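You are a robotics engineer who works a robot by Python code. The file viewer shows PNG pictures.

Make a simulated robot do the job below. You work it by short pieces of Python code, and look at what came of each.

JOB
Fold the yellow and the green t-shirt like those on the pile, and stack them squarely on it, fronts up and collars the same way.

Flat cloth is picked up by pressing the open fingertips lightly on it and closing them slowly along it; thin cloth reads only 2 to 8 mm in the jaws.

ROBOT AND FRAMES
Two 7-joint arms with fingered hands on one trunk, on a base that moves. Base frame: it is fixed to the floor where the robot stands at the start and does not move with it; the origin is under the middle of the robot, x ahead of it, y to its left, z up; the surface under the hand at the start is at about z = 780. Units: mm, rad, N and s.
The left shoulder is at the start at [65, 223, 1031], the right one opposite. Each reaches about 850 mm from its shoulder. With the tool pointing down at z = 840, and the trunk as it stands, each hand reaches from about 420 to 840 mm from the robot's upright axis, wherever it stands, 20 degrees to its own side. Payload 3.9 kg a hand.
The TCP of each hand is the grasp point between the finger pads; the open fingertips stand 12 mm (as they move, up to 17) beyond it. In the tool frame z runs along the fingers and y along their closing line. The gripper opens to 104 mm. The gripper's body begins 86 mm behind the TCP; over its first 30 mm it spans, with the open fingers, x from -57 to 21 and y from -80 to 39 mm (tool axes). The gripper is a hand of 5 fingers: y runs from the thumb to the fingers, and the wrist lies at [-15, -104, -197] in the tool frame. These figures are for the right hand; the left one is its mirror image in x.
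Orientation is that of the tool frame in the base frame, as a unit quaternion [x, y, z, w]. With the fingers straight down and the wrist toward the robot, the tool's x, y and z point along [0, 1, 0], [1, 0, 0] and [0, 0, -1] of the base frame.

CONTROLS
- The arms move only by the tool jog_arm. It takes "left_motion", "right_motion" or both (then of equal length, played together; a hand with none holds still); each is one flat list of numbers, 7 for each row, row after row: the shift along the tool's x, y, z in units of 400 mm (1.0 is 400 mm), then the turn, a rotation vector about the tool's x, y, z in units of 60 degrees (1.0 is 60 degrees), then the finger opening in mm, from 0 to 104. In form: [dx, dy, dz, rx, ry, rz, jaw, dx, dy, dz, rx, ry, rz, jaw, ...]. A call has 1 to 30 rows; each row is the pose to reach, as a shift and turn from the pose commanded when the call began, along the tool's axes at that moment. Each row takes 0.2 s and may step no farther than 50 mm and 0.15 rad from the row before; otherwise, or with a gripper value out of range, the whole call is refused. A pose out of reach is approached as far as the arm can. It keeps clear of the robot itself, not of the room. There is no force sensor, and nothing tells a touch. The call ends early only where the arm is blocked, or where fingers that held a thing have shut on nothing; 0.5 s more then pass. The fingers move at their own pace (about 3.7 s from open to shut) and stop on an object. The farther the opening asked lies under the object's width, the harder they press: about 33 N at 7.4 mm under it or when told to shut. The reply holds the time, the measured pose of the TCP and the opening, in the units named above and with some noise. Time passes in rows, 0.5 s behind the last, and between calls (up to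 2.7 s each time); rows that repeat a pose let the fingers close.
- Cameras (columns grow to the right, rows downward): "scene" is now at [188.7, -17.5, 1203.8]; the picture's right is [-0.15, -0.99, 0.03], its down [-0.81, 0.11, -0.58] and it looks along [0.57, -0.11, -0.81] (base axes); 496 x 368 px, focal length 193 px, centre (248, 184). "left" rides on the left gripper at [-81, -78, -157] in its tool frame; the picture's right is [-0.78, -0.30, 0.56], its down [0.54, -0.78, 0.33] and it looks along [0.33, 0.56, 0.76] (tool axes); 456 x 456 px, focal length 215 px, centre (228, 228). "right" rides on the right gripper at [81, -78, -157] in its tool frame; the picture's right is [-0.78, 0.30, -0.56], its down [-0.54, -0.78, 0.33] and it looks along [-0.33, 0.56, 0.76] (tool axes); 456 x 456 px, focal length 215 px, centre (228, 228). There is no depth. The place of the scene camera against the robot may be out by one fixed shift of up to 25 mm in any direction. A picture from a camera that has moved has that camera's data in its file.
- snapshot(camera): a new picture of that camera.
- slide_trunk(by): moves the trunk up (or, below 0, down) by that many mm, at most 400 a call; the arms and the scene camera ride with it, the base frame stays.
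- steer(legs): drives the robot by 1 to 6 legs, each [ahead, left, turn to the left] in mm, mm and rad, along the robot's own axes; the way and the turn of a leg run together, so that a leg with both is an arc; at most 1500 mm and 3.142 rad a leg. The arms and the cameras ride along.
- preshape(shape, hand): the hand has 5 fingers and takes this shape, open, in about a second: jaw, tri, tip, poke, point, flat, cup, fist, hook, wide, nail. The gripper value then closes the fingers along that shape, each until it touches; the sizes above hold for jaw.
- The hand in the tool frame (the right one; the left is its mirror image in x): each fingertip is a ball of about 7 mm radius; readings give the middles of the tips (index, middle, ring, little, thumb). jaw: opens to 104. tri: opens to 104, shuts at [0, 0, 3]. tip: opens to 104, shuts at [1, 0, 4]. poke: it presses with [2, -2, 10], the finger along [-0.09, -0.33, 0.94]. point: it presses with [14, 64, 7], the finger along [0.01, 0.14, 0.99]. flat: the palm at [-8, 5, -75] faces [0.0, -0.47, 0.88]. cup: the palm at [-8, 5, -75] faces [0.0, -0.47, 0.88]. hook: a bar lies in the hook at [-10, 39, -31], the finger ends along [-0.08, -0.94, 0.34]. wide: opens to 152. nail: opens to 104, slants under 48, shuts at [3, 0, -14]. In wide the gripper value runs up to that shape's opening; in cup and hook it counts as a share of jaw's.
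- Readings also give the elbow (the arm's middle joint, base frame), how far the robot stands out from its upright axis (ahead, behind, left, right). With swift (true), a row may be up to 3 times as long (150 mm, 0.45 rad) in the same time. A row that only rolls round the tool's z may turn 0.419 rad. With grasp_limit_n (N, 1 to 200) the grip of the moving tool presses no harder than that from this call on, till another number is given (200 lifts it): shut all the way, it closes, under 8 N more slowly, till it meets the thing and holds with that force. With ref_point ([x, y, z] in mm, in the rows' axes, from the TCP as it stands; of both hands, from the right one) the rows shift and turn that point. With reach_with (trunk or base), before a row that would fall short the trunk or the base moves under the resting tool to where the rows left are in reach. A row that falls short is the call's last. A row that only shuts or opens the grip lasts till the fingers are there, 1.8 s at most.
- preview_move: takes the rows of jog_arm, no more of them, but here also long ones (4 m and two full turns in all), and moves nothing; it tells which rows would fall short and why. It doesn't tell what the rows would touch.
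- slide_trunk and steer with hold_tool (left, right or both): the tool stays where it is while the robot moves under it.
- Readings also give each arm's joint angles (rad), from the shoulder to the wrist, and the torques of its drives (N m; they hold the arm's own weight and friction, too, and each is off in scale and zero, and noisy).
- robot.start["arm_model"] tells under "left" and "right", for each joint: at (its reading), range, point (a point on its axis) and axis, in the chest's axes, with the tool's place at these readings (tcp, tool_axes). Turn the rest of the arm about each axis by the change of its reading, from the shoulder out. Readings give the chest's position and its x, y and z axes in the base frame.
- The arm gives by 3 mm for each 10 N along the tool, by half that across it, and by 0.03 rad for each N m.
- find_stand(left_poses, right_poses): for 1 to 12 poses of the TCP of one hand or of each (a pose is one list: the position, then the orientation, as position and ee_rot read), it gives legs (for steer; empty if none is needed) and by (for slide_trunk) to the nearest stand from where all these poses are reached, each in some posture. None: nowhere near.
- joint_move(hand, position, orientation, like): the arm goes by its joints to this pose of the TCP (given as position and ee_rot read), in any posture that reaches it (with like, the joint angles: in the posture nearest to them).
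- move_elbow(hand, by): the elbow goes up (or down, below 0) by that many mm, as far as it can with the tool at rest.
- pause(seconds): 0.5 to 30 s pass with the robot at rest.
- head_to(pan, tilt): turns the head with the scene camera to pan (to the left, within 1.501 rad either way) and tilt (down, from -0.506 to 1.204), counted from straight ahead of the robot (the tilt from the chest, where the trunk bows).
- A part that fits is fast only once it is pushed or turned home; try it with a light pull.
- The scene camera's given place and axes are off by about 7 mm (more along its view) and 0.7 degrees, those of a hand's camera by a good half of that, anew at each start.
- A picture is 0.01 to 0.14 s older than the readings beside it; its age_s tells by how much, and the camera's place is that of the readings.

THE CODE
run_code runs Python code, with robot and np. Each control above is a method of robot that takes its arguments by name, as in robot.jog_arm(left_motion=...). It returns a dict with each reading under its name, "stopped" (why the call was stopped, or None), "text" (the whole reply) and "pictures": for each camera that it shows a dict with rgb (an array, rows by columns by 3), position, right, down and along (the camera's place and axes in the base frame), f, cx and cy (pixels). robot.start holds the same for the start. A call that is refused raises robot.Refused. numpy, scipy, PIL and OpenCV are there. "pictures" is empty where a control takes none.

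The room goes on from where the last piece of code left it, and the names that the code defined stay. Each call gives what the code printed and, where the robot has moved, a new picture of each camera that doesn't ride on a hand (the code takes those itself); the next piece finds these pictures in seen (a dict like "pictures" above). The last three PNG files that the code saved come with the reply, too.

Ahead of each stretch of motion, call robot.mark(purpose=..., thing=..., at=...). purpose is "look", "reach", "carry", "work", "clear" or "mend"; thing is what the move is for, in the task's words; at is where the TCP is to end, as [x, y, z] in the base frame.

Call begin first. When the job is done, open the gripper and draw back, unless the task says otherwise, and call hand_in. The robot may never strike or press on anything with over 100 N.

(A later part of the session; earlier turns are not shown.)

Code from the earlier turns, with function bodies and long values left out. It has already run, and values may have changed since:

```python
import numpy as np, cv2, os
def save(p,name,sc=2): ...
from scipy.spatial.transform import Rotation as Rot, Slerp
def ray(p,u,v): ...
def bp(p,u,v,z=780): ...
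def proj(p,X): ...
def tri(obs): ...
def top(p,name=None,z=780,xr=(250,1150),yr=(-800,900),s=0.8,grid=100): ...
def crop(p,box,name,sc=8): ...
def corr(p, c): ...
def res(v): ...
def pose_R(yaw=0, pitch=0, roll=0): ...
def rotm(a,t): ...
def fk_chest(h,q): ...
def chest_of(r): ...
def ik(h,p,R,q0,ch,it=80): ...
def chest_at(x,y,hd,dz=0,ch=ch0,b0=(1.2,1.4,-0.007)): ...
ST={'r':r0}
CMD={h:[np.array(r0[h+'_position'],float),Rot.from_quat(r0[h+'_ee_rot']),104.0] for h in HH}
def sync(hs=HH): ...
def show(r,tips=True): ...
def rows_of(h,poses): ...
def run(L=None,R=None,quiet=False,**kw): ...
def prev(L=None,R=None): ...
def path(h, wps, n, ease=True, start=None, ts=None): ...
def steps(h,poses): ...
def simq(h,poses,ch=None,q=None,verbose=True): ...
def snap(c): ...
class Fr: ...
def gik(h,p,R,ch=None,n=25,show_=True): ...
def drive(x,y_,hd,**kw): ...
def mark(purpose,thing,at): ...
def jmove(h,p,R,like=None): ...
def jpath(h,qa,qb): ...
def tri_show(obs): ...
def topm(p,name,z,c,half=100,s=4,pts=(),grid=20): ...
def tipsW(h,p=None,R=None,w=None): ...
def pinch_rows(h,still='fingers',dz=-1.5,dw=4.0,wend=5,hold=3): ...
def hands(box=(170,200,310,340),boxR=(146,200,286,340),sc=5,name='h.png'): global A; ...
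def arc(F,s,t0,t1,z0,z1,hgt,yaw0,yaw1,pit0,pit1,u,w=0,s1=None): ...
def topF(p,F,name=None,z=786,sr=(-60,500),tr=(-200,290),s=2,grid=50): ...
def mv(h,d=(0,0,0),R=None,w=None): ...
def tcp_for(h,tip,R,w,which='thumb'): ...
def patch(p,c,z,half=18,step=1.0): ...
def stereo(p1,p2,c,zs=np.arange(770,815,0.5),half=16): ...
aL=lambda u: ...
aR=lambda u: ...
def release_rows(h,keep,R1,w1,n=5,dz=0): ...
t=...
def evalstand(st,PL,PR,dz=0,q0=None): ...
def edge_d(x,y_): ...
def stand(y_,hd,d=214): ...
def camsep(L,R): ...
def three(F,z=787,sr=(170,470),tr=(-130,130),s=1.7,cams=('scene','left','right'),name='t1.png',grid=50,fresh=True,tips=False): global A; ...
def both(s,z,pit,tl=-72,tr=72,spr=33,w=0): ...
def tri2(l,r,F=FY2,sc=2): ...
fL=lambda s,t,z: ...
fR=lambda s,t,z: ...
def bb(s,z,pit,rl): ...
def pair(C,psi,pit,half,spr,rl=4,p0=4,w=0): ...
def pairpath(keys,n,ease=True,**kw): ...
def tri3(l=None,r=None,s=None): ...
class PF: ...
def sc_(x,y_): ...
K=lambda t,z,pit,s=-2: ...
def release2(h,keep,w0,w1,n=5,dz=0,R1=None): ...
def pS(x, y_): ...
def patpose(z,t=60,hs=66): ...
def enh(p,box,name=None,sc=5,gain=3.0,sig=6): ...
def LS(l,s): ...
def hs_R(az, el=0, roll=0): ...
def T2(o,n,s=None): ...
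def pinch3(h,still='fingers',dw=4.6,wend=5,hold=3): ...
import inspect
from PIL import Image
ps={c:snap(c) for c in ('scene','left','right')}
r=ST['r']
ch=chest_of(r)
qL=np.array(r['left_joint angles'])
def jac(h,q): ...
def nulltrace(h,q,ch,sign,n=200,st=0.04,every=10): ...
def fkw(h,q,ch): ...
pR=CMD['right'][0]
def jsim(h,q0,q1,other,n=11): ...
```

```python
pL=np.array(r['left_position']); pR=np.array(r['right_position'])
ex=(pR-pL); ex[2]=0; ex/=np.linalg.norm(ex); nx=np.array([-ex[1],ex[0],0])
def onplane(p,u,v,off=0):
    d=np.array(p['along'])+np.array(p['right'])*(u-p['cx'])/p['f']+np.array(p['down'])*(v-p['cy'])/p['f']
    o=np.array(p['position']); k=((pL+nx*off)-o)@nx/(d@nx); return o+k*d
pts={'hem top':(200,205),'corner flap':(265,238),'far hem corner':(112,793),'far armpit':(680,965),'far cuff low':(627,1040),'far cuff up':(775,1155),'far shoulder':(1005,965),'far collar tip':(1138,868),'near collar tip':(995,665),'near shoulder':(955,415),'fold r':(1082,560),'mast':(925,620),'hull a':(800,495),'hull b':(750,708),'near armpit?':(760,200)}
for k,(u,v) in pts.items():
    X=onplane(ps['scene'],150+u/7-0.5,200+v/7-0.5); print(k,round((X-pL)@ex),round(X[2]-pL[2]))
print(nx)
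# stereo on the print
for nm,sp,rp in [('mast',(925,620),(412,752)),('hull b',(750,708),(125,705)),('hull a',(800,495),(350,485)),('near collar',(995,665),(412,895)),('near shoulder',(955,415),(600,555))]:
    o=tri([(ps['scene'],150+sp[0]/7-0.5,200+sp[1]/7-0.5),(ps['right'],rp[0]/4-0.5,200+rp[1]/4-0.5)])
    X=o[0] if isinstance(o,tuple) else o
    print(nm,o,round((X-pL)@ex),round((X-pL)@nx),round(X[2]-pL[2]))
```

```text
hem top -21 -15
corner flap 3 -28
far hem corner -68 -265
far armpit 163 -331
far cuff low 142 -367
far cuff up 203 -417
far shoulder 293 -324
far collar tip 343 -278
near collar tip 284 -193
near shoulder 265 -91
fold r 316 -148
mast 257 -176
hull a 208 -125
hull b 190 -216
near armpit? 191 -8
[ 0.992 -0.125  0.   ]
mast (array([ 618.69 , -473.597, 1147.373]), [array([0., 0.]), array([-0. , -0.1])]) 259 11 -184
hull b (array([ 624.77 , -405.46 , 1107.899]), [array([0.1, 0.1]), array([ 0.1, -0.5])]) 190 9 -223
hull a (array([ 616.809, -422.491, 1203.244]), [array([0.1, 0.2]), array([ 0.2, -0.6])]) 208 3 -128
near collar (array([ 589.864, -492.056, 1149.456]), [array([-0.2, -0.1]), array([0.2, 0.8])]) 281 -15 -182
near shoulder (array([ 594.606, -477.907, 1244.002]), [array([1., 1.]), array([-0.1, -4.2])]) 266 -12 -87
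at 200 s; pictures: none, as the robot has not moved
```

```python
FT=PF([375,-42],-6.9)
print(FT.p(0,0,780),FT.p(100,0,780),FT.p(0,100,780),FT.st(pL),FT.st(pR),FT.st([14.7,-316.1,0]))
b_now=r['robot x, y, heading']
chN=chest_of(r)
def chest_hi(x,y,hd,ch=chN,b0=tuple(b_now),dz=0):
    Rz=Rot.from_euler('z',hd-b0[2]).as_matrix()
    return (np.array([x,y,dz])+Rz@(ch[0]-np.array([b0[0],b0[1],0])), Rz@ch[1])
def twist(Rm,d,right):
    Rm=Rm.as_matrix(); z=Rm[:,2]; f=-Rm[:,0]
    ax=np.cross(z,d); s_=np.linalg.norm(ax); ang=np.arctan2(s_,z@d)
    f2=Rot.from_rotvec(ax/max(s_,1e-9)*ang).apply(f)
    return np.degrees(np.arctan2(np.cross(right,f2)@(-d),right@f2)),np.degrees(ang)
print(twist(CMD['right'][1],np.array([0,0,-1.]),ex))
s0,t0=-100,150
g=np.array([np.sin(np.radians(14)),np.cos(np.radians(14))])
gw=FT.p(g[0],g[1],0)-FT.p(0,0,0); rw=np.array([gw[1],-gw[0],0])
for hd in (-0.12,0.15):
  bp_=FT.p(s0+200,-222,0); chs=chest_hi(bp_[0],bp_[1],hd)
  print('stand',np.round(bp_),hd)
  for hgt,slope in ((240,75),(180,65),(100,50),(30,25)):
    p=FT.p(s0+277+g[0]*hgt*0.9,t0-69+g[1]*hgt*0.9,780+hgt)
    d=gw*np.cos(np.radians(slope))+np.array([0,0,-np.sin(np.radians(slope))])
    best=[]
    for yaw in (70,85,100,115,130):
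      for pit in (-15,0,15,30):
        for rol in (-25,0,25):
          Rm=pose_R(yaw,pit,rol)
          q,e,er,m,el=ik('right',p,Rm,np.array([1.3,1.0,-0.6,1.4,1.4,-1.2,-0.4]),chs,it=40)
          if e<1 and er<0.01 and m>0.15:
              tw,kk=twist(Rm,d,rw); best.append((round(tw),round(kk),yaw,pit,rol,round(m,2),np.round(q,2).tolist(),np.round(el).tolist()))
    best.sort(key=lambda x:-x[0]); print(' hgt',hgt,len(best))
    for b in best[:5]: print('   ',b)
```

```text
[375. -42. 780.] [ 362.986 -141.276  780.   ] [474.276 -54.014 780.   ] [140.5 283.5] [425.5 282.3] [ 315.4 -324.8]
(np.float64(22.154937115325787), np.float64(48.0))
stand [ 143. -115.    0.] -0.12
 hgt 240 43
    (152, 18, 130, -15, -25, np.float64(0.55), [1.32, 0.65, -1.15, 1.49, 1.76, -1.46, -1.8], [369.0, -552.0, 1161.0])
    (152, 7, 130, -15, 0, np.float64(0.34), [1.56, 0.42, -1.47, 1.14, 1.9, -1.67, -1.63], [420.0, -488.0, 1218.0])
    (151, 15, 130, 0, 0, np.float64(0.19), [1.49, 0.36, -1.38, 0.88, 2.03, -1.81, -1.78], [427.0, -470.0, 1199.0])
    (148, 22, 130, 0, -25, np.float64(0.44), [1.25, 0.6, -1.03, 1.28, 1.93, -1.57, -1.89], [374.0, -539.0, 1142.0])
    (144, 32, 130, 15, -25, np.float64(0.3), [1.19, 0.52, -0.92, 1.04, 2.06, -1.71, -1.94], [384.0, -518.0, 1124.0])
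 hgt 180 52
    (154, 38, 130, -15, 25, np.float64(0.2), [1.5, 0.22, -1.67, 0.97, 1.97, -1.81, -1.42], [443.0, -427.0, 1196.0])
    (152, 14, 130, -15, 0, np.float64(0.46), [1.41, 0.51, -1.45, 1.42, 1.8, -1.55, -1.49], [401.0, -514.0, 1177.0])
    (151, 15, 130, -15, -25, np.float64(0.65), [1.14, 0.72, -1.13, 1.71, 1.64, -1.35, -1.7], [339.0, -566.0, 1120.0])
    (151, 25, 130, 0, 0, np.float64(0.35), [1.34, 0.49, -1.35, 1.21, 1.98, -1.66, -1.65], [401.0, -506.0, 1156.0])
    (149, 39, 130, 15, 0, np.float64(0.2), [1.27, 0.42, -1.25, 0.96, 2.11, -1.81, -1.78], [407.0, -486.0, 1135.0])
 hgt 100 57
    (159, 56, 130, 0, 25, np.float64(0.26), [1.26, 0.3, -1.57, 1.08, 1.99, -1.75, -1.45], [420.0, -449.0, 1124.0])
    (158, 48, 130, -15, 25, np.float64(0.36), [1.33, 0.31, -1.64, 1.27, 1.84, -1.65, -1.23], [424.0, -453.0, 1142.0])
    (153, 28, 130, -15, 0, np.float64(0.57), [1.19, 0.56, -1.43, 1.66, 1.61, -1.43, -1.34], [375.0, -526.0, 1117.0])
    (151, 40, 130, 0, 0, np.float64(0.51), [1.11, 0.56, -1.31, 1.49, 1.82, -1.5, -1.54], [366.0, -525.0, 1097.0])
    (149, 21, 130, -15, -25, np.float64(0.6), [0.88, 0.76, -1.13, 1.92, 1.43, -1.23, -1.61], [298.0, -572.0, 1069.0])
 hgt 30 59
    (166, 68, 130, -15, 25, np.float64(0.46), [1.14, 0.32, -1.62, 1.4, 1.68, -1.55, -1.12], [402.0, -456.0, 1087.0])
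    (166, 79, 130, 0, 25, np.float64(0.39), [1.08, 0.33, -1.54, 1.23, 1.86, -1.62, -1.37], [394.0, -457.0, 1072.0])
    (166, 90, 130, 15, 25, np.float64(0.26), [1.02, 0.28, -1.47, 1.0, 2.01, -1.75, -1.6], [390.0, -442.0, 1056.0])
    (155, 52, 130, -15, 0, np.float64(0.65), [0.97, 0.56, -1.42, 1.78, 1.4, -1.36, -1.24], [345.0, -522.0, 1061.0])
    (151, 75, 115, -15, 25, np.float64(0.51), [1.08, 0.39, -1.52, 1.43, 1.66, -1.49, -0.94], [385.0, -476.0, 1074.0])
stand [ 143. -115.    0.] 0.15
 hgt 240 50
    (152, 18, 130, -15, -25, np.float64(0.58), [1.12, 1.05, -0.95, 1.76, 1.77, -1.43, -1.67], [392.0, -581.0, 1155.0])
    (152, 7, 130, -15, 0, np.float64(0.37), [1.5, 0.85, -1.41, 1.49, 1.89, -1.63, -1.46], [451.0, -530.0, 1209.0])
    (151, 15, 130, 0, 0, np.float64(0.28), [1.41, 0.83, -1.29, 1.29, 2.07, -1.72, -1.6], [453.0, -524.0, 1188.0])
    (148, 22, 130, 0, -25, np.float64(0.5), [1.0, 1.0, -0.79, 1.58, 1.96, -1.51, -1.77], [393.0, -573.0, 1132.0])
    (144, 32, 130, 15, -25, np.float64(0.38), [0.91, 0.92, -0.65, 1.39, 2.1, -1.63, -1.82], [398.0, -557.0, 1106.0])
 hgt 180 57
    (156, 43, 130, 0, 25, np.float64(0.18), [1.4, 0.65, -1.54, 1.17, 2.13, -1.83, -1.4], [481.0, -474.0, 1175.0])
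    (154, 38, 130, -15, 25, np.float64(0.28), [1.48, 0.66, -1.63, 1.35, 1.98, -1.73, -1.22], [482.0, -477.0, 1196.0])
    (152, 14, 130, -15, 0, np.float64(0.48), [1.3, 0.91, -1.32, 1.71, 1.77, -1.52, -1.34], [433.0, -545.0, 1168.0])
    (151, 15, 130, -15, -25, np.float64(0.55), [0.87, 1.09, -0.88, 1.96, 1.64, -1.29, -1.59], [364.0, -593.0, 1126.0])
    (151, 25, 130, 0, 0, np.float64(0.42), [1.18, 0.9, -1.19, 1.54, 1.97, -1.59, -1.51], [427.0, -544.0, 1146.0])
 hgt 100 59
    (160, 66, 130, 15, 25, np.float64(0.24), [1.07, 0.67, -1.36, 1.23, 2.14, -1.77, -1.49], [451.0, -484.0, 1097.0])
    (159, 56, 130, 0, 25, np.float64(0.36), [1.16, 0.7, -1.44, 1.42, 1.99, -1.65, -1.29], [455.0, -491.0, 1118.0])
    (158, 48, 130, -15, 25, np.float64(0.42), [1.24, 0.69, -1.55, 1.57, 1.82, -1.58, -1.07], [465.0, -487.0, 1137.0])
    (153, 28, 130, -15, 0, np.float64(0.6), [1.01, 0.91, -1.25, 1.91, 1.56, -1.4, -1.2], [409.0, -549.0, 1112.0])
    (151, 40, 130, 0, 0, np.float64(0.58), [0.88, 0.92, -1.09, 1.75, 1.8, -1.43, -1.43], [393.0, -554.0, 1094.0])
 hgt 30 60
    (166, 68, 130, -15, 25, np.float64(0.52), [1.02, 0.66, -1.5, 1.66, 1.63, -1.49, -0.97], [443.0, -482.0, 1081.0])
    (166, 79, 130, 0, 25, np.float64(0.48), [0.94, 0.68, -1.38, 1.52, 1.82, -1.53, -1.23], [430.0, -490.0, 1066.0])
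    (166, 90, 130, 15, 25, np.float64(0.37), [0.86, 0.66, -1.29, 1.34, 2.0, -1.63, -1.47], [421.0, -485.0, 1049.0])
    (165, 102, 130, 30, 25, np.float64(0.22), [0.81, 0.59, -1.24, 1.1, 2.15, -1.79, -1.68], [418.0, -466.0, 1031.0])
    (155, 52, 130, -15, 0, np.float64(0.52), [0.77, 0.86, -1.24, 1.99, 1.32, -1.31, -1.11], [383.0, -542.0, 1062.0])
at 200 s; pictures: none, as the robot has not moved
```

```python
hd=-0.12
bp_=FT.p(s0+240,-220,0); chs=chest_hi(bp_[0],bp_[1],hd)
for ex_ in (10,):
    hgt=425
    p=FT.p(s0+277+g[0]*hgt,t0-69+g[1]*hgt+ex_,780+hgt); print(p)
    d=np.array([0,0,-1.]); best=[]
    for yaw in (55,70,85,100,115):
      for pit in (-30,-15,0,15,30):
        for rol in (-60,-45,-30):
          Rm=pose_R(yaw,pit,rol)
          q,e,er,m,el=ik('right',p,Rm,np.array([1.4,0.6,-1.0,1.2,1.7,-1.3,-1.4]),chs,it=40)
          if e<1 and er<0.01 and m>0.15:
              tw,kk=twist(Rm,d,rw); best.append((round(tw),round(kk),yaw,pit,rol,round(m,2),np.round(q,2).tolist(),np.round(el).tolist()))
    best.sort(key=lambda x:-x[0]); print(' hgt',hgt,len(best))
    for b in best[:14]: print('   ',b)
    p=FT.p(s0+g[0]*hgt,t0+g[1]*hgt+ex_,780+hgt); print(p)
    for yaw in (-10,-25,-40):
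      for pit in (35,50,65,80):
          q,e,er,m,el=ik('left',p,pose_R(yaw,pit),np.array([1.4,0.4,-0.6,1.0,1.0,-0.9,0.4]),chs,it=60)
          print(yaw,pit,np.round(q,2),round(e,1),round(m,2),np.round(el))
print(pose_R(90,0,-30).as_matrix())
```

```text
[ 841.114 -380.264 1205.   ]
 hgt 425 45
    (153, 64, 115, -30, -60, np.float64(0.57), [1.59, 0.33, -0.91, 0.7, 1.59, -1.31, -2.43], [428.0, -504.0, 1240.0])
    (145, 61, 115, -15, -60, np.float64(0.38), [1.62, 0.24, -0.72, 0.42, 1.64, -1.4, -2.5], [436.0, -480.0, 1251.0])
    (138, 64, 100, -30, -60, np.float64(0.8), [1.59, 0.4, -1.05, 0.94, 1.45, -1.15, -2.0], [419.0, -523.0, 1236.0])
    (134, 52, 100, -30, -45, np.float64(0.55), [1.73, 0.2, -1.12, 0.58, 1.46, -1.33, -1.95], [437.0, -464.0, 1281.0])
    (130, 61, 100, -15, -60, np.float64(0.79), [1.51, 0.39, -0.87, 0.87, 1.55, -1.16, -2.02], [420.0, -523.0, 1216.0])
    (127, 47, 100, -15, -45, np.float64(0.38), [1.71, 0.18, -0.94, 0.41, 1.55, -1.35, -2.02], [439.0, -459.0, 1278.0])
    (123, 64, 85, -30, -60, np.float64(0.79), [1.62, 0.39, -1.17, 1.05, 1.25, -1.09, -1.58], [420.0, -521.0, 1245.0])
    (121, 60, 100, 0, -60, np.float64(0.76), [1.44, 0.36, -0.67, 0.8, 1.63, -1.17, -2.02], [421.0, -518.0, 1195.0])
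    (119, 52, 85, -30, -45, np.float64(0.6), [1.74, 0.2, -1.21, 0.67, 1.34, -1.28, -1.59], [437.0, -461.0, 1283.0])
    (115, 61, 85, -15, -60, np.float64(0.84), [1.53, 0.44, -1.03, 1.07, 1.35, -1.0, -1.56], [412.0, -537.0, 1220.0])
    (112, 47, 85, -15, -45, np.float64(0.68), [1.67, 0.28, -1.06, 0.72, 1.44, -1.22, -1.57], [432.0, -487.0, 1263.0])
    (112, 61, 100, 15, -60, np.float64(0.7), [1.37, 0.33, -0.48, 0.74, 1.69, -1.19, -2.02], [422.0, -509.0, 1175.0])
    (108, 64, 70, -30, -60, np.float64(0.73), [1.67, 0.33, -1.26, 1.05, 1.05, -1.14, -1.22], [427.0, -501.0, 1258.0])
    (106, 60, 85, 0, -60, np.float64(0.87), [1.42, 0.47, -0.88, 1.09, 1.45, -0.92, -1.56], [405.0, -546.0, 1189.0])
[ 942.892 -113.56  1205.   ]
-10 35 [ 1.5   0.23 -0.96  0.83  0.5  -0.8   0.58] 0.0 0.63 [ 505.   85. 1208.]
-10 50 [ 1.31  0.27 -0.85  1.03  0.08 -0.64  0.82] 0.0 0.67 [ 496.  102. 1151.]
-10 65 [ 1.11  0.19 -0.6   1.07 -0.49 -0.41  1.04] 0.0 0.59 [ 478.   80. 1091.]
-10 80 [ 0.98 -0.16  0.09  0.94 -0.4   0.14  0.24] 0.0 0.24 [ 448.  -18. 1056.]
-25 35 [ 1.49  0.25 -0.85  0.73  0.94 -0.69  0.02] 0.0 0.65 [ 504.   93. 1207.]
-25 50 [ 1.32  0.33 -0.8   0.95  0.73 -0.42  0.19] 0.0 0.73 [ 494.  120. 1155.]
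-25 65 [ 1.17  0.3  -0.67  0.98  0.48 -0.12  0.27] 0.0 0.7 [ 482.  114. 1110.]
-25 80 [ 1.09  0.21 -0.56  0.85  0.4   0.26  0.22] 0.0 0.61 [ 475.   90. 1086.]
-40 35 [ 1.6   0.12 -0.52  0.28  1.33 -0.79 -0.8 ] 0.0 0.25 [ 505.   57. 1246.]
-40 50 [ 1.34  0.22 -0.45  0.66  1.44 -0.62 -0.85] 0.0 0.62 [ 500.   90. 1165.]
-40 65 [ 1.2   0.11 -0.09  0.7   1.62 -0.6  -1.32] 0.0 0.52 [ 489.   65. 1119.]
-40 80 [ 1.38  0.31 -1.31  0.52  0.72  0.66  0.66] 0.0 0.49 [ 498.  109. 1163.]
[[-0.866  0.     0.5  ]
 [ 0.     1.    -0.   ]
 [-0.5    0.    -0.866]]
at 200 s; pictures: none, as the robot has not moved
```

```python
tgt=np.array([640,-218,1329.]); Rt=pose_R(-36,46)
def ik0(h,p,Rm,q,ch,it=60):
    q=q.copy(); pt=ch[1].T@(p-ch[0]); Rt_=ch[1].T@Rm.as_matrix()
    for i in range(it):
        x,Rx,pts,axs,J=jac(h,q)
        e=np.r_[(pt-x)/300,Rot.from_matrix(Rt_@Rx.T).as_rotvec()]
        dq=J.T@np.linalg.solve(J@J.T+1e-4*np.eye(6),e); q+=dq*min(1,0.2/max(np.abs(dq).max(),1e-9))
    return q,np.linalg.norm(e)
qq,e=ik0('left',tgt,Rt,np.array([2.35,0.86,-2.15,1.66,1.3,-0.25,0.7]),ch); print(qq,e)
jsim('left',qL,qq,pR)
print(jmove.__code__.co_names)
```

```text
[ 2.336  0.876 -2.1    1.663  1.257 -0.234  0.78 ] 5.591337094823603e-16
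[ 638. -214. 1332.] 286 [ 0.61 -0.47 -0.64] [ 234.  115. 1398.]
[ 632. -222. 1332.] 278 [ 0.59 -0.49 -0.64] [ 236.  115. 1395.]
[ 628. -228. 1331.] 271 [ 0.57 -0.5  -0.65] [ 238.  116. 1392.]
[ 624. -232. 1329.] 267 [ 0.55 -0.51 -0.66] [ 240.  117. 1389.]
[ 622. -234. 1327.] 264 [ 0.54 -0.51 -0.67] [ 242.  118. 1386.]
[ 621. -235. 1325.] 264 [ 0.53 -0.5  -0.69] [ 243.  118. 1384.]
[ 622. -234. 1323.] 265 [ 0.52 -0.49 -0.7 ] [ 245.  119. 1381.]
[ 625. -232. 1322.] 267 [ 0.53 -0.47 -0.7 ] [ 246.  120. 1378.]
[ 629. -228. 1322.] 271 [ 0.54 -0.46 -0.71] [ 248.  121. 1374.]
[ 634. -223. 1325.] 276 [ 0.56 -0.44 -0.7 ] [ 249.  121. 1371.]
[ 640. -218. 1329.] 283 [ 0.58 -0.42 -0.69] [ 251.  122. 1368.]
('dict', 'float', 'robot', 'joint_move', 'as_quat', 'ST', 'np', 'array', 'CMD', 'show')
at 200 s; pictures: none, as the robot has not moved
```

```python
bS=FT.p(140,-220,0)
mark('carry','green t-shirt',[766,-57,1330])
r=jmove('left',tgt,Rt,like=[float(v) for v in qq])
print(ST['r']['left_joint angles'],ST['r']['left_grip_width'],ST['r']['left_elbow'])
if abs(ST['r']['left_joint angles'][4]-1.26)<0.7:
    wl,wr=CMD['left'][2],CMD['right'][2]
    r=drive(bS[0],bS[1],-0.12)
    r=robot.head_to(pan=0.0,tilt=0.8); ST['r']=r
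    print(CMD)
    s=snap('scene'); save(s,'s.png',2)
```

```text
left  p=[ 640.1 -218.1 1328.8] d=[ 0.1 -0.1 -0.2] dR=[-0.002  0.001 -0.003] w=1.7
   tips(tool) i,m,t [[-7.5, 7.2, 3.9], [10.3, 5.9, 3.3], [0.1, -6.6, 2.4]]  low z [1324.3 1323.7 1322.6 1332.3 1315.4]  q [2.278, 0.902, -2.018, 1.674, 1.255, -0.271, 0.742]  tau [9.59, -4.39, 7.58, -2.59, 0.04, 0.86, -0.07]
right p=[ 604.4 -497.9 1330.6] d=[-1.6  0.1  0.6] dR=[0.002 0.005 0.   ] w=8.1
   tips(tool) i,m,t [[4.6, 13.1, 3.9], [-11.4, 10.6, 2.4], [1.0, -3.9, -0.3]]  low z [1330.7 1329.8 1327.9 1337.4 1320.9]  q [1.286, 0.489, -0.574, 1.772, 0.635, -1.127, 0.469]  tau [16.41, 1.41, 6.1, 1.41, -0.6, 1.05, -0.04]
t 203.2 base [14.7, -316.1, -0.123] chest [-11.5, -313.5, 1226.7]
[2.278, 0.902, -2.018, 1.674, 1.255, -0.271, 0.742] 1.7 [253.0, 126.0, 1360.0]
left  p=[ 765.8  -53.4 1329.1] d=[0. 0. 0.] dR=[0. 0. 0.] w=1.7
right p=[ 730.7 -332.7 1330.7] d=[0. 0. 0.] dR=[0. 0. 0.] w=8.1
t 205.6 base [140.7, -154.8, -0.115] chest [114.7, -149.6, 1226.7]
{'left': [array([ 765.8,  -53.4, 1329.1]), Rotation.from_matrix(array([[ 0.589,  0.563,  0.58 ],
                            [ 0.808, -0.407, -0.425],
                            [-0.003,  0.72 , -0.694]])), np.float64(0.0)], 'right': [array([ 730.7, -332.7, 1330.7]), Rotation.from_matrix(array([[-0.262,  0.649,  0.715],
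                            [ 0.965,  0.174,  0.196],
                            [ 0.003,  0.741, -0.671]])), np.float64(0.0)]}
at 207 s; pictures: scene, s.png
```

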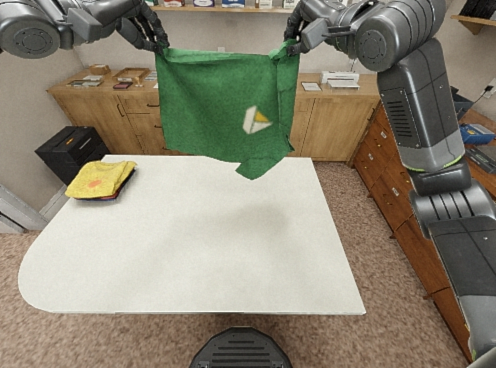

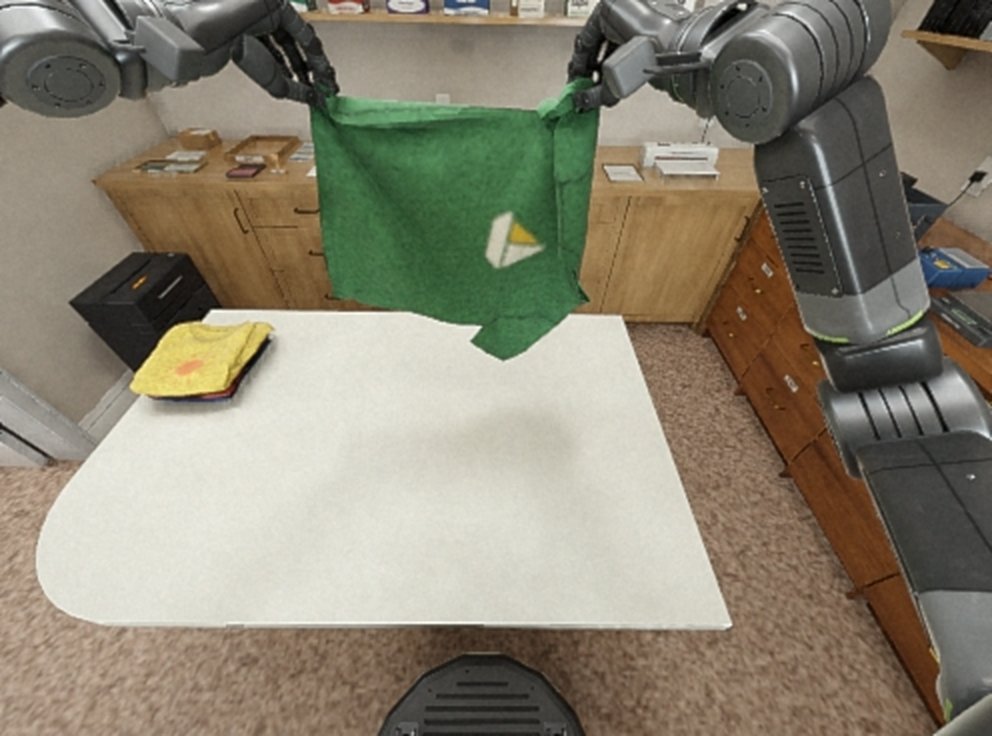

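```python
hgt=432
pL1=FT.p(s0+10+g[0]*hgt,t0+g[1]*hgt+5,780+hgt); pR1=FT.p(s0+277+g[0]*hgt,t0-69+g[1]*hgt+5,780+hgt)
L=path('left',[(pL1,pose_R(-25,42),0)],22); R=path('right',[(pR1,pose_R(100,-15,-45),0)],22)
print([round(np.linalg.norm(a[0]-b[0])) for a,b in zip(L,R)])
print(steps('left',L),steps('right',R),camsep(L,R))
simq('left',L[3::3]);simq('right',R[3::3])
t=prev(L,R); print(t)
```

```text
[281, 281, 280, 280, 279, 279, 278, 278, 277, 277, 276, 276, 276, 276, 276, 276, 276, 276, 276, 276, 276, 276]
Traceback (most recent call last):
  File "code90", line 6, in <module>
    print(steps('left',L),steps('right',R),camsep(L,R))
                                           ~~~~~~^^^^^
  File "code40", line 4, in camsep
    def camsep(L,R): return np.linalg.norm((L[0]+L[1].apply([-81,-78,-157]))-(R[0]+R[1].apply([81,-78,-157]))).round()
                                                 ^^^^^^^^^^
AttributeError: 'tuple' object has no attribute 'apply'
at 207 s; pictures: none, as the robot has not moved
```

```python
print(steps('left',L),steps('right',R),[camsep(a,b) for a,b in zip(L,R)][::4])
simq('left',L[3::3]);simq('right',R[3::3])
t=prev(L,R); print(t)
```

```text
(np.float64(12.733085843120161), 0.011638994001636399) (np.float64(9.672715994722878), 0.09731309619720621) [np.float64(283.0), np.float64(297.0), np.float64(317.0), np.float64(336.0), np.float64(347.0), np.float64(350.0)]
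left err 0.0 margin 0.72 [ 1.48  0.32 -1.03  0.84  0.91 -0.51  0.23] elbow [ 503.  114. 1206.]
right err 0.0 margin 0.30 [ 1.73  0.15 -0.88  0.34  1.49 -1.37 -2.07] elbow [ 440. -448. 1288.]
every row is in reach
left fingertips at the last pose, as now bent (base frame): [[947.0, -135.0, 1214.0], [954.0, -118.0, 1214.0], [957.0, -102.0, 1213.0], [957.0, -84.0, 1224.0], [940.0, -124.0, 1206.0]]
right fingertips at the last pose, as now bent (base frame): [[840.0, -371.0, 1203.0], [850.0, -368.0, 1215.0], [860.0, -368.0, 1228.0], [860.0, -361.0, 1247.0], [842.0, -386.0, 1212.0]]
{'stopped': None, 'text': 'every row is in reach\nleft fingertips at the last pose, as now bent (base frame): [[947.0, -135.0, 1214.0], [954.0, -118.0, 1214.0], [957.0, -102.0, 1213.0], [957.0, -84.0, 1224.0], [940.0, -124.0, 1206.0]]\nright fingertips at the last pose, as now bent (base frame): [[840.0, -371.0, 1203.0], [850.0, -368.0, 1215.0], [860.0, -368.0, 1228.0], [860.0, -361.0, 1247.0], [842.0, -386.0, 1212.0]]', 'every row is in reach': '', 'left fingertips at the last pose, as now bent (base frame)': [[947.0, -135.0, 1214.0], [954.0, -118.0, 1214.0], [957.0, -102.0, 1213.0], [957.0, -84.0, 1224.0], [940.0, -124.0, 1206.0]], 'right fingertips at the last pose, as now bent (base frame)': [[840.0, -371.0, 1203.0], [850.0, -368.0, 1215.0], [860.0, -368.0, 1228.0], [860.0, -361.0, 1247.0], [842.0, -386.0, 1212.0]], 'pictures': {}}
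at 210 s; pictures: scene
```

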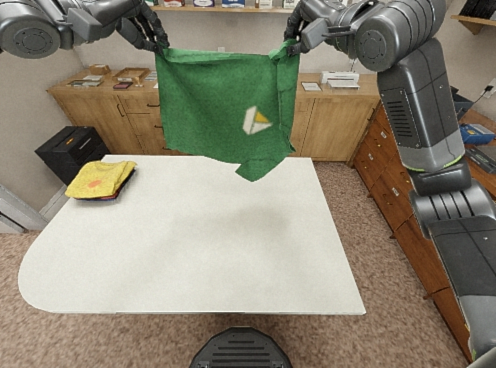

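```python
L=path('left',[(pL1,pose_R(-25,42),0)],18); R=path('right',[(pR1,pose_R(98,-15,-53),0)],18)
print(steps('right',R))
mark('carry','green t-shirt',pR1)
r=run(L,R)
def look3(sc=2):
    global ps
    ps={c:snap(c) for c in ('scene','left','right')}
    save(ps['scene'],'s.png',sc)
    im=np.hstack([ps['left']['rgb'],ps['right']['rgb']])
    Image.fromarray(im).resize((im.shape[1]*2,im.shape[0]*2),Image.BICUBIC).save('h.png')
look3()
crop(ps['scene'],(150,40,350,240),'c1.png',6)
```

```text
(np.float64(11.812542663783283), 0.1186457410555892)
left  p=[ 943.2 -124.6 1211.9] d=[-0.1  0.8 -0.1] dR=[-0.001  0.003 -0.002] w=1.7
   tips(tool) i,m,t [[-7.5, 7.2, 3.9], [10.3, 5.9, 3.3], [0.1, -6.6, 2.4]]  low z [1206.8 1206.4 1205.5 1215.9 1198.7]  q [1.862, 0.351, -2.004, 0.873, 1.166, -0.171, 0.84]  tau [15.1, -0.53, 5.21, -2.37, 0.19, 0.89, -0.08]
right p=[ 842.8 -381.6 1212.3] d=[0.1 0.6 0.3] dR=[-0.     0.005 -0.003] w=7.9
   tips(tool) i,m,t [[4.6, 13.1, 3.9], [-10.8, 9.4, 3.3], [3.4, -3.8, 0.8]]  low z [1196.1 1209.2 1222.9 1243.1 1203.2]  q [1.583, 0.318, -0.853, 0.759, 1.47, -1.262, -1.92]  tau [19.99, -0.16, 4.87, 3.22, 0.42, 0.75, 0.02]
t 214.9 base [140.6, -154.9, -0.115] chest [115.9, -150.6, 1226.8]
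at 215 s; pictures: scene, s.png, h.png, c1.png
```

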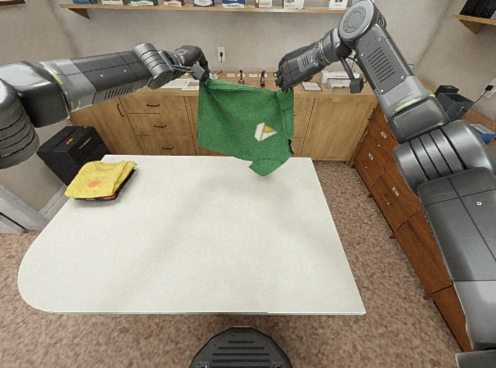

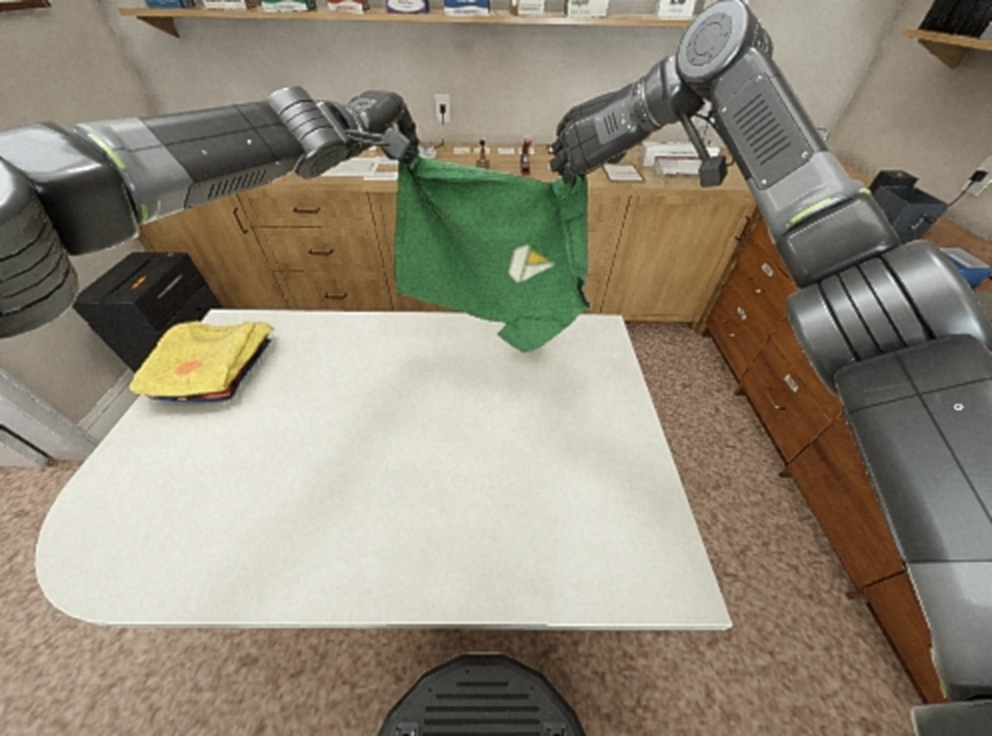

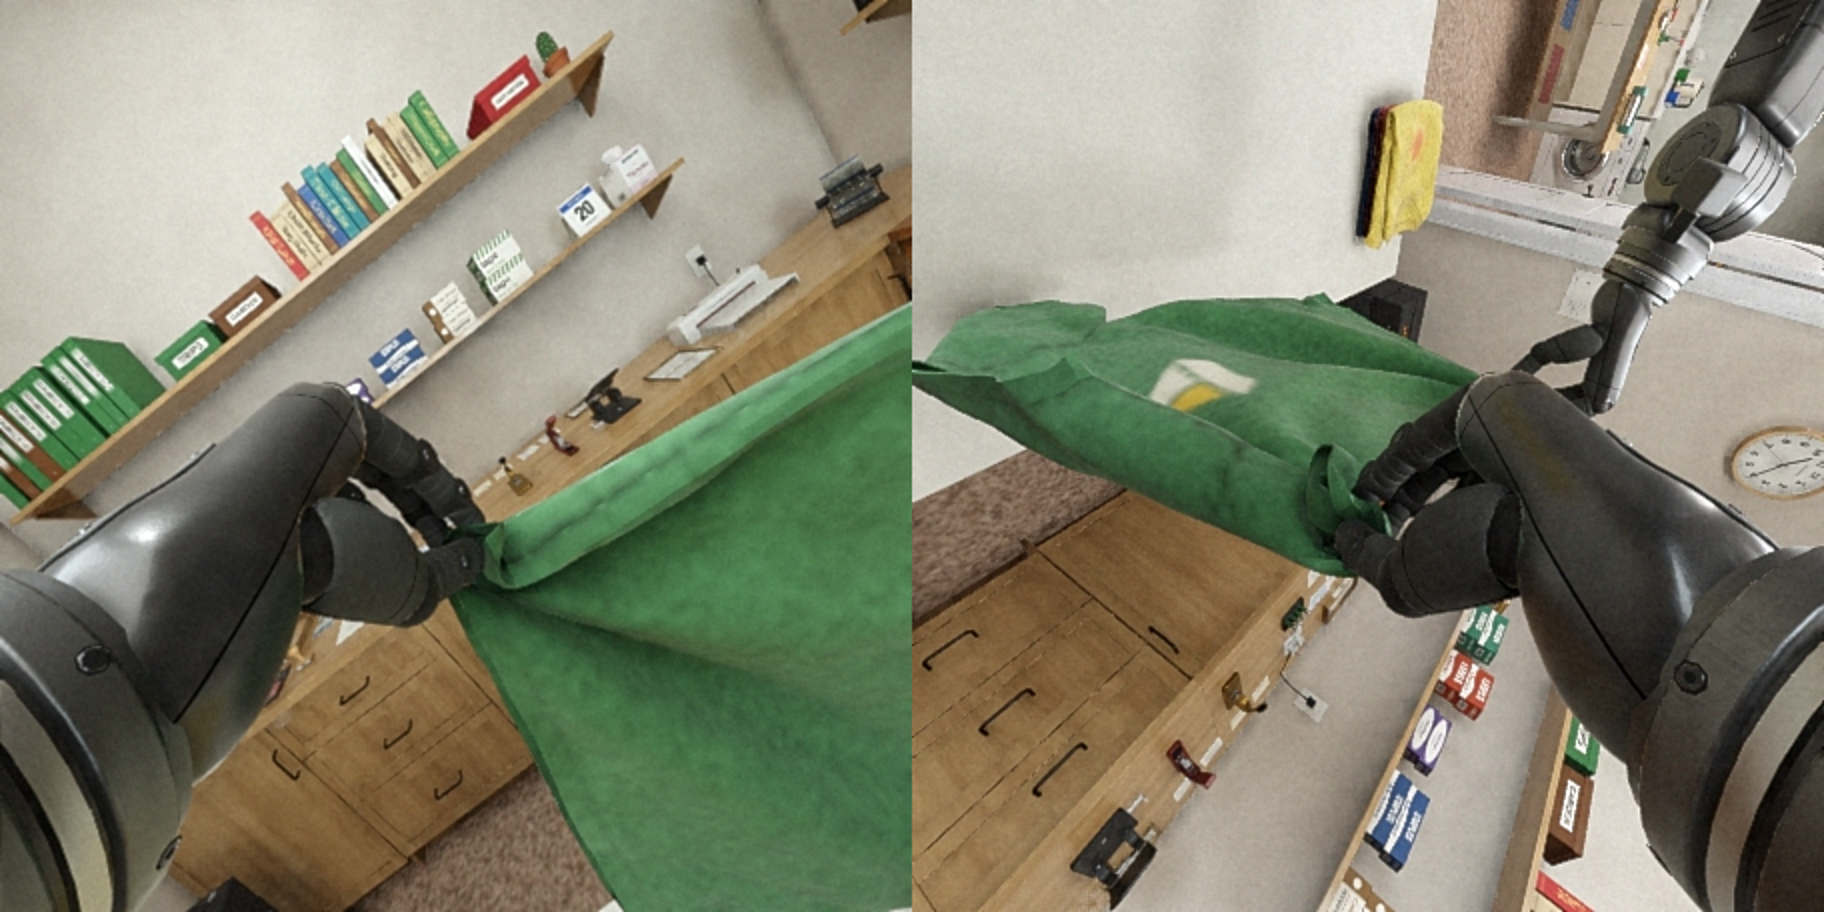

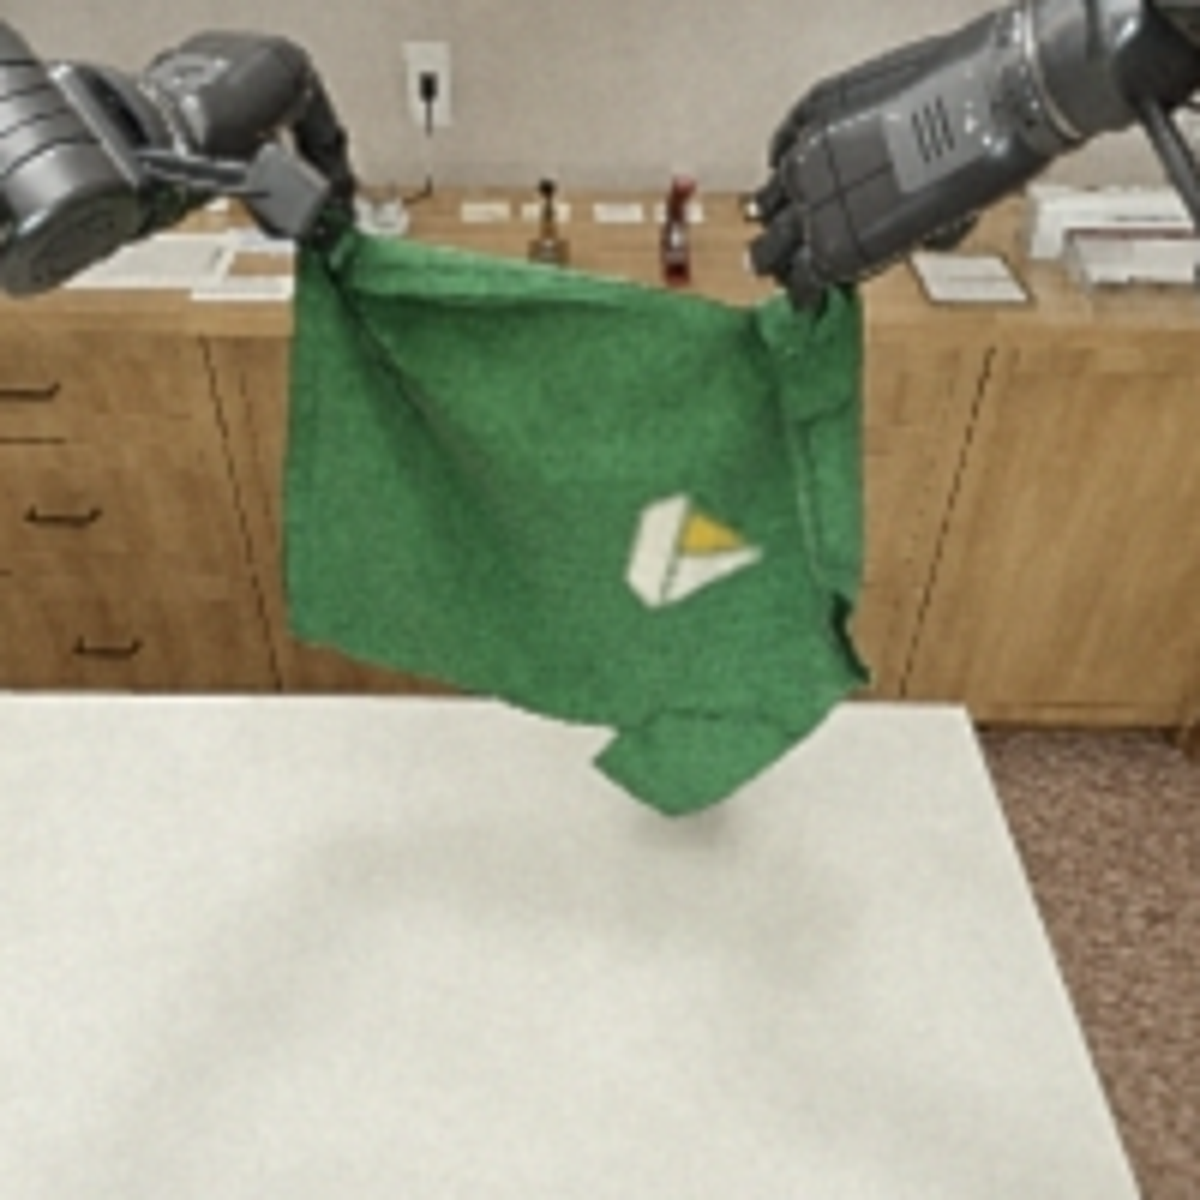

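```python
crop(ps['right'],(0,130,260,310),'c1.png',6)
enh(ps['scene'],(250,70,310,170),'c2.png',12,2.0,4)
```

```text
at 215 s; pictures: c1.png, c2.png
```

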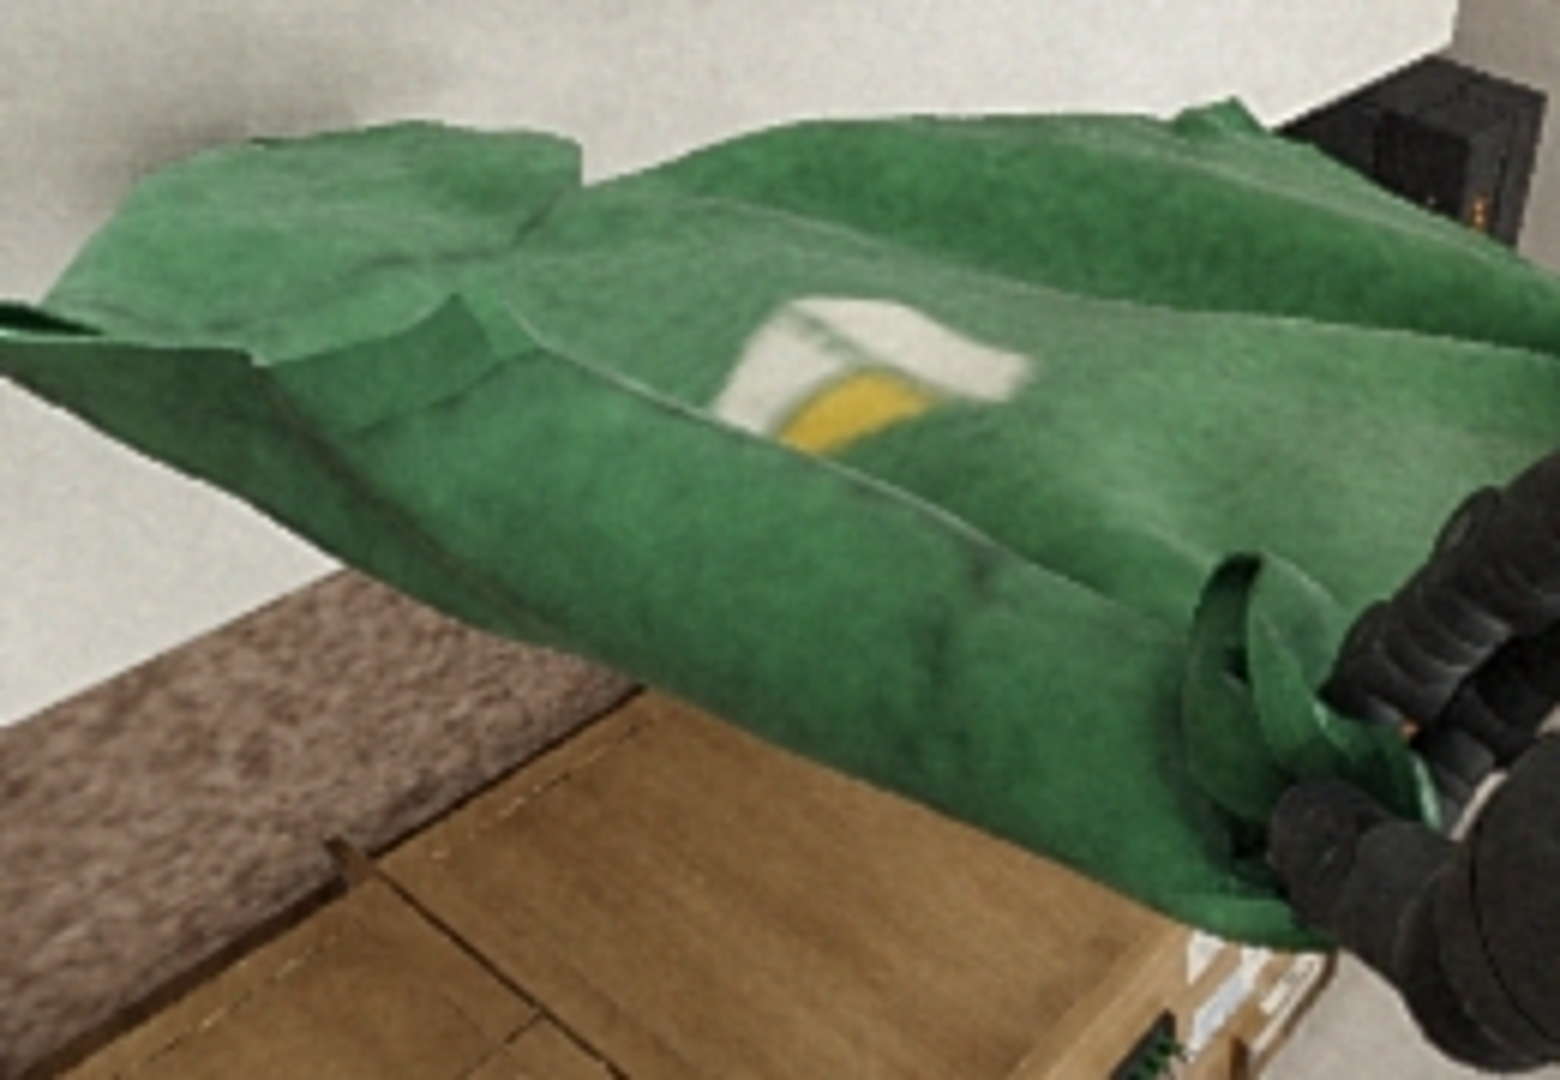

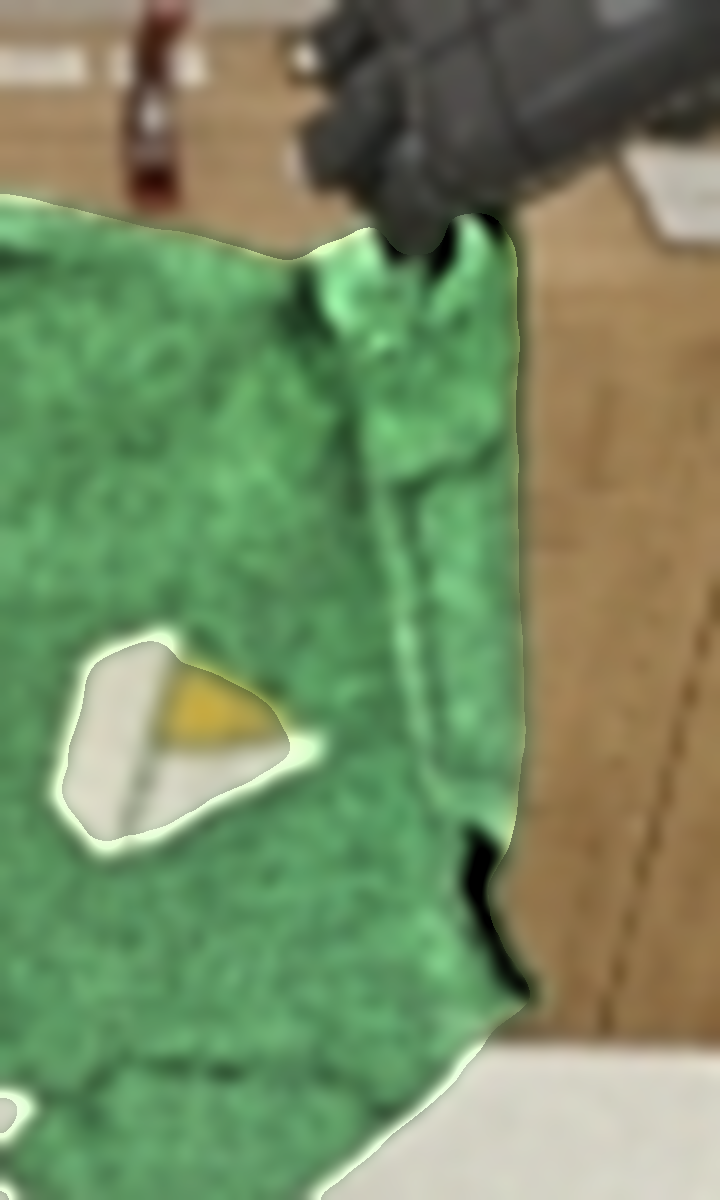

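```python
def T_(nm,sp,rp):
    X,res=tri([(ps['scene'],sp[0],sp[1]),(ps['right'],rp[0],rp[1])])
    print(nm,np.round(X),'table s,t',np.round(FT.st(X)),'off plane',round((X-pL1)@gw),np.round(res,1).tolist())
sc6=lambda u,v:(150+u/6-.5,40+v/6-.5); rc6=lambda u,v:(u/6-.5,130+v/6-.5); sc12=lambda u,v:(250+u/12-.5,70+v/12-.5)
T_('far hem',sc6(292,634),rc6(1237,100))
T_('far cuff up',sc6(675,817),rc6(250,140))
T_('far cuff low',sc6(594,764),rc6(415,122))
T_('far armpit',sc6(615,727),rc6(582,185))
T_('near collar',sc12(440,800),rc6(460,292))
T_('near shoulder',sc12(385,490),rc6(985,545))
T_('hull b',sc12(100,850),rc6(790,298))
T_('hull a',sc12(170,635),rc6(1035,362))
print(FT.st(pL1),FT.st(pR1))
```

```text
far hem [938. -60. 949.] table s,t [-50. 561.] off plane -29 [[-0.0, -0.1], [-0.1, -0.1]]
far cuff up [ 892. -337.  784.] table s,t [230. 549.] off plane 28 [[0.3, 0.3], [1.5, 0.5]]
far cuff low [ 905. -287.  815.] table s,t [179. 556.] off plane 22 [[3.3, 3.2], [13.3, 4.4]]
far armpit [ 901. -288.  871.] table s,t [181. 552.] off plane 18 [[0.5, 0.7], [2.4, 1.0]]
near collar [ 812. -394. 1046.] table s,t [297. 476.] off plane -27 [[0.9, 1.1], [6.2, 2.2]]
near shoulder [ 843. -370. 1129.] table s,t [270. 504.] off plane -7 [[0.2, 0.8], [2.2, 1.3]]
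hull b [ 885. -305.  988.] table s,t [200. 538.] off plane 10 [[0.3, 0.6], [1.7, 0.9]]
hull a [ 856. -314. 1084.] table s,t [213. 510.] off plane -14 [[-0.0, -0.1], [-0.2, -0.1]]
[ 14.5 574.2] [281.5 505.2]
at 215 s; pictures: none, as the robot has not moved
```

```python
P=lambda s,t,h:FT.p(s,t,780+h)
Rw=[(P(284,443,380),pose_R(101,-15,-50),0),(P(275,318,300),pose_R(108,-15,-42),0),(P(258,239,238),pose_R(115,-15,-35),0)]
Lw=[(P(17,523,395),pose_R(-33,41),0),(P(18,421,345),pose_R(-46,38),0),(P(10,354,302),pose_R(-55,35),0)]
ts=[0,0.25,0.7,1.0]
try:
    L=path('left',Lw,16,ts=ts); R=path('right',Rw,16,ts=ts)
except Exception as e:
    print(e); L=path('left',Lw,16); R=path('right',Rw,16)
print([round(np.linalg.norm(a[0]-b[0])) for a,b in zip(L,R)],[camsep(a,b) for a,b in zip(L,R)][::4])
print(steps('left',L),steps('right',R))
simq('left',L[3::3]);simq('right',R[3::3])
dd=[np.linalg.norm(a[0]-b[0]) for a,b in zip(L,R)]
if max(dd)<287:
    mark('carry','green t-shirt',Rw[-1][0])
    r=run(L,R); look3(); crop(ps['scene'],(150,90,350,290),'c1.png',6)
```

```text
The length of `y` along `axis`=0 doesn't match the length of `x`
[276, 277, 278, 279, 280, 280, 280, 280, 280, 280, 280, 280, 280, 281, 281, 281] [np.float64(358.0), np.float64(387.0), np.float64(414.0), np.float64(435.0)]
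(np.float64(20.14112684941648), 0.04064087022901965) (np.float64(25.982978107936738), 0.031087607174866083)
left err 0.0 margin 0.81 [ 1.08  0.88 -1.01  1.7   1.53 -0.53 -0.26] elbow [ 408.  283. 1129.]
right err 0.0 margin 0.57 [ 1.19  0.86 -1.12  1.94  1.57 -1.15 -1.43] elbow [ 310. -637. 1148.]
left  p=[ 725.   -95.1 1082.5] d=[-0.2 -0.6  0.5] dR=[ 0.001 -0.002 -0.003] w=1.1
   tips(tool) i,m,t [[-7.5, 7.2, 3.9], [10.3, 5.9, 3.3], [0.1, -6.6, 2.4]]  low z [1076.4 1076.2 1075.5 1087.2 1069.7]  q [1.969, 0.843, -2.253, 1.705, 0.922, 0.14, 0.827]  tau [11.9, -1.59, 7.19, -1.26, 0.29, 0.67, -0.07]
right p=[ 580.8 -325.7 1018.3] d=[-0.5  1.1  0.3] dR=[0.001 0.003 0.   ] w=7.8
   tips(tool) i,m,t [[4.6, 13.1, 3.9], [-10.7, 8.8, 2.8], [3.4, -3.8, 0.8]]  low z [1002.3 1012.7 1023.1 1042.6 1009.8]  q [1.061, 0.806, -0.946, 1.943, 1.51, -1.267, -1.422]  tau [13.54, 2.49, 7.25, 1.33, 0.18, 0.49, -0.01]
t 219.5 base [140.6, -154.9, -0.115] chest [114.1, -150.3, 1225.7]
at 220 s; pictures: scene, s.png, h.png, c1.png
```

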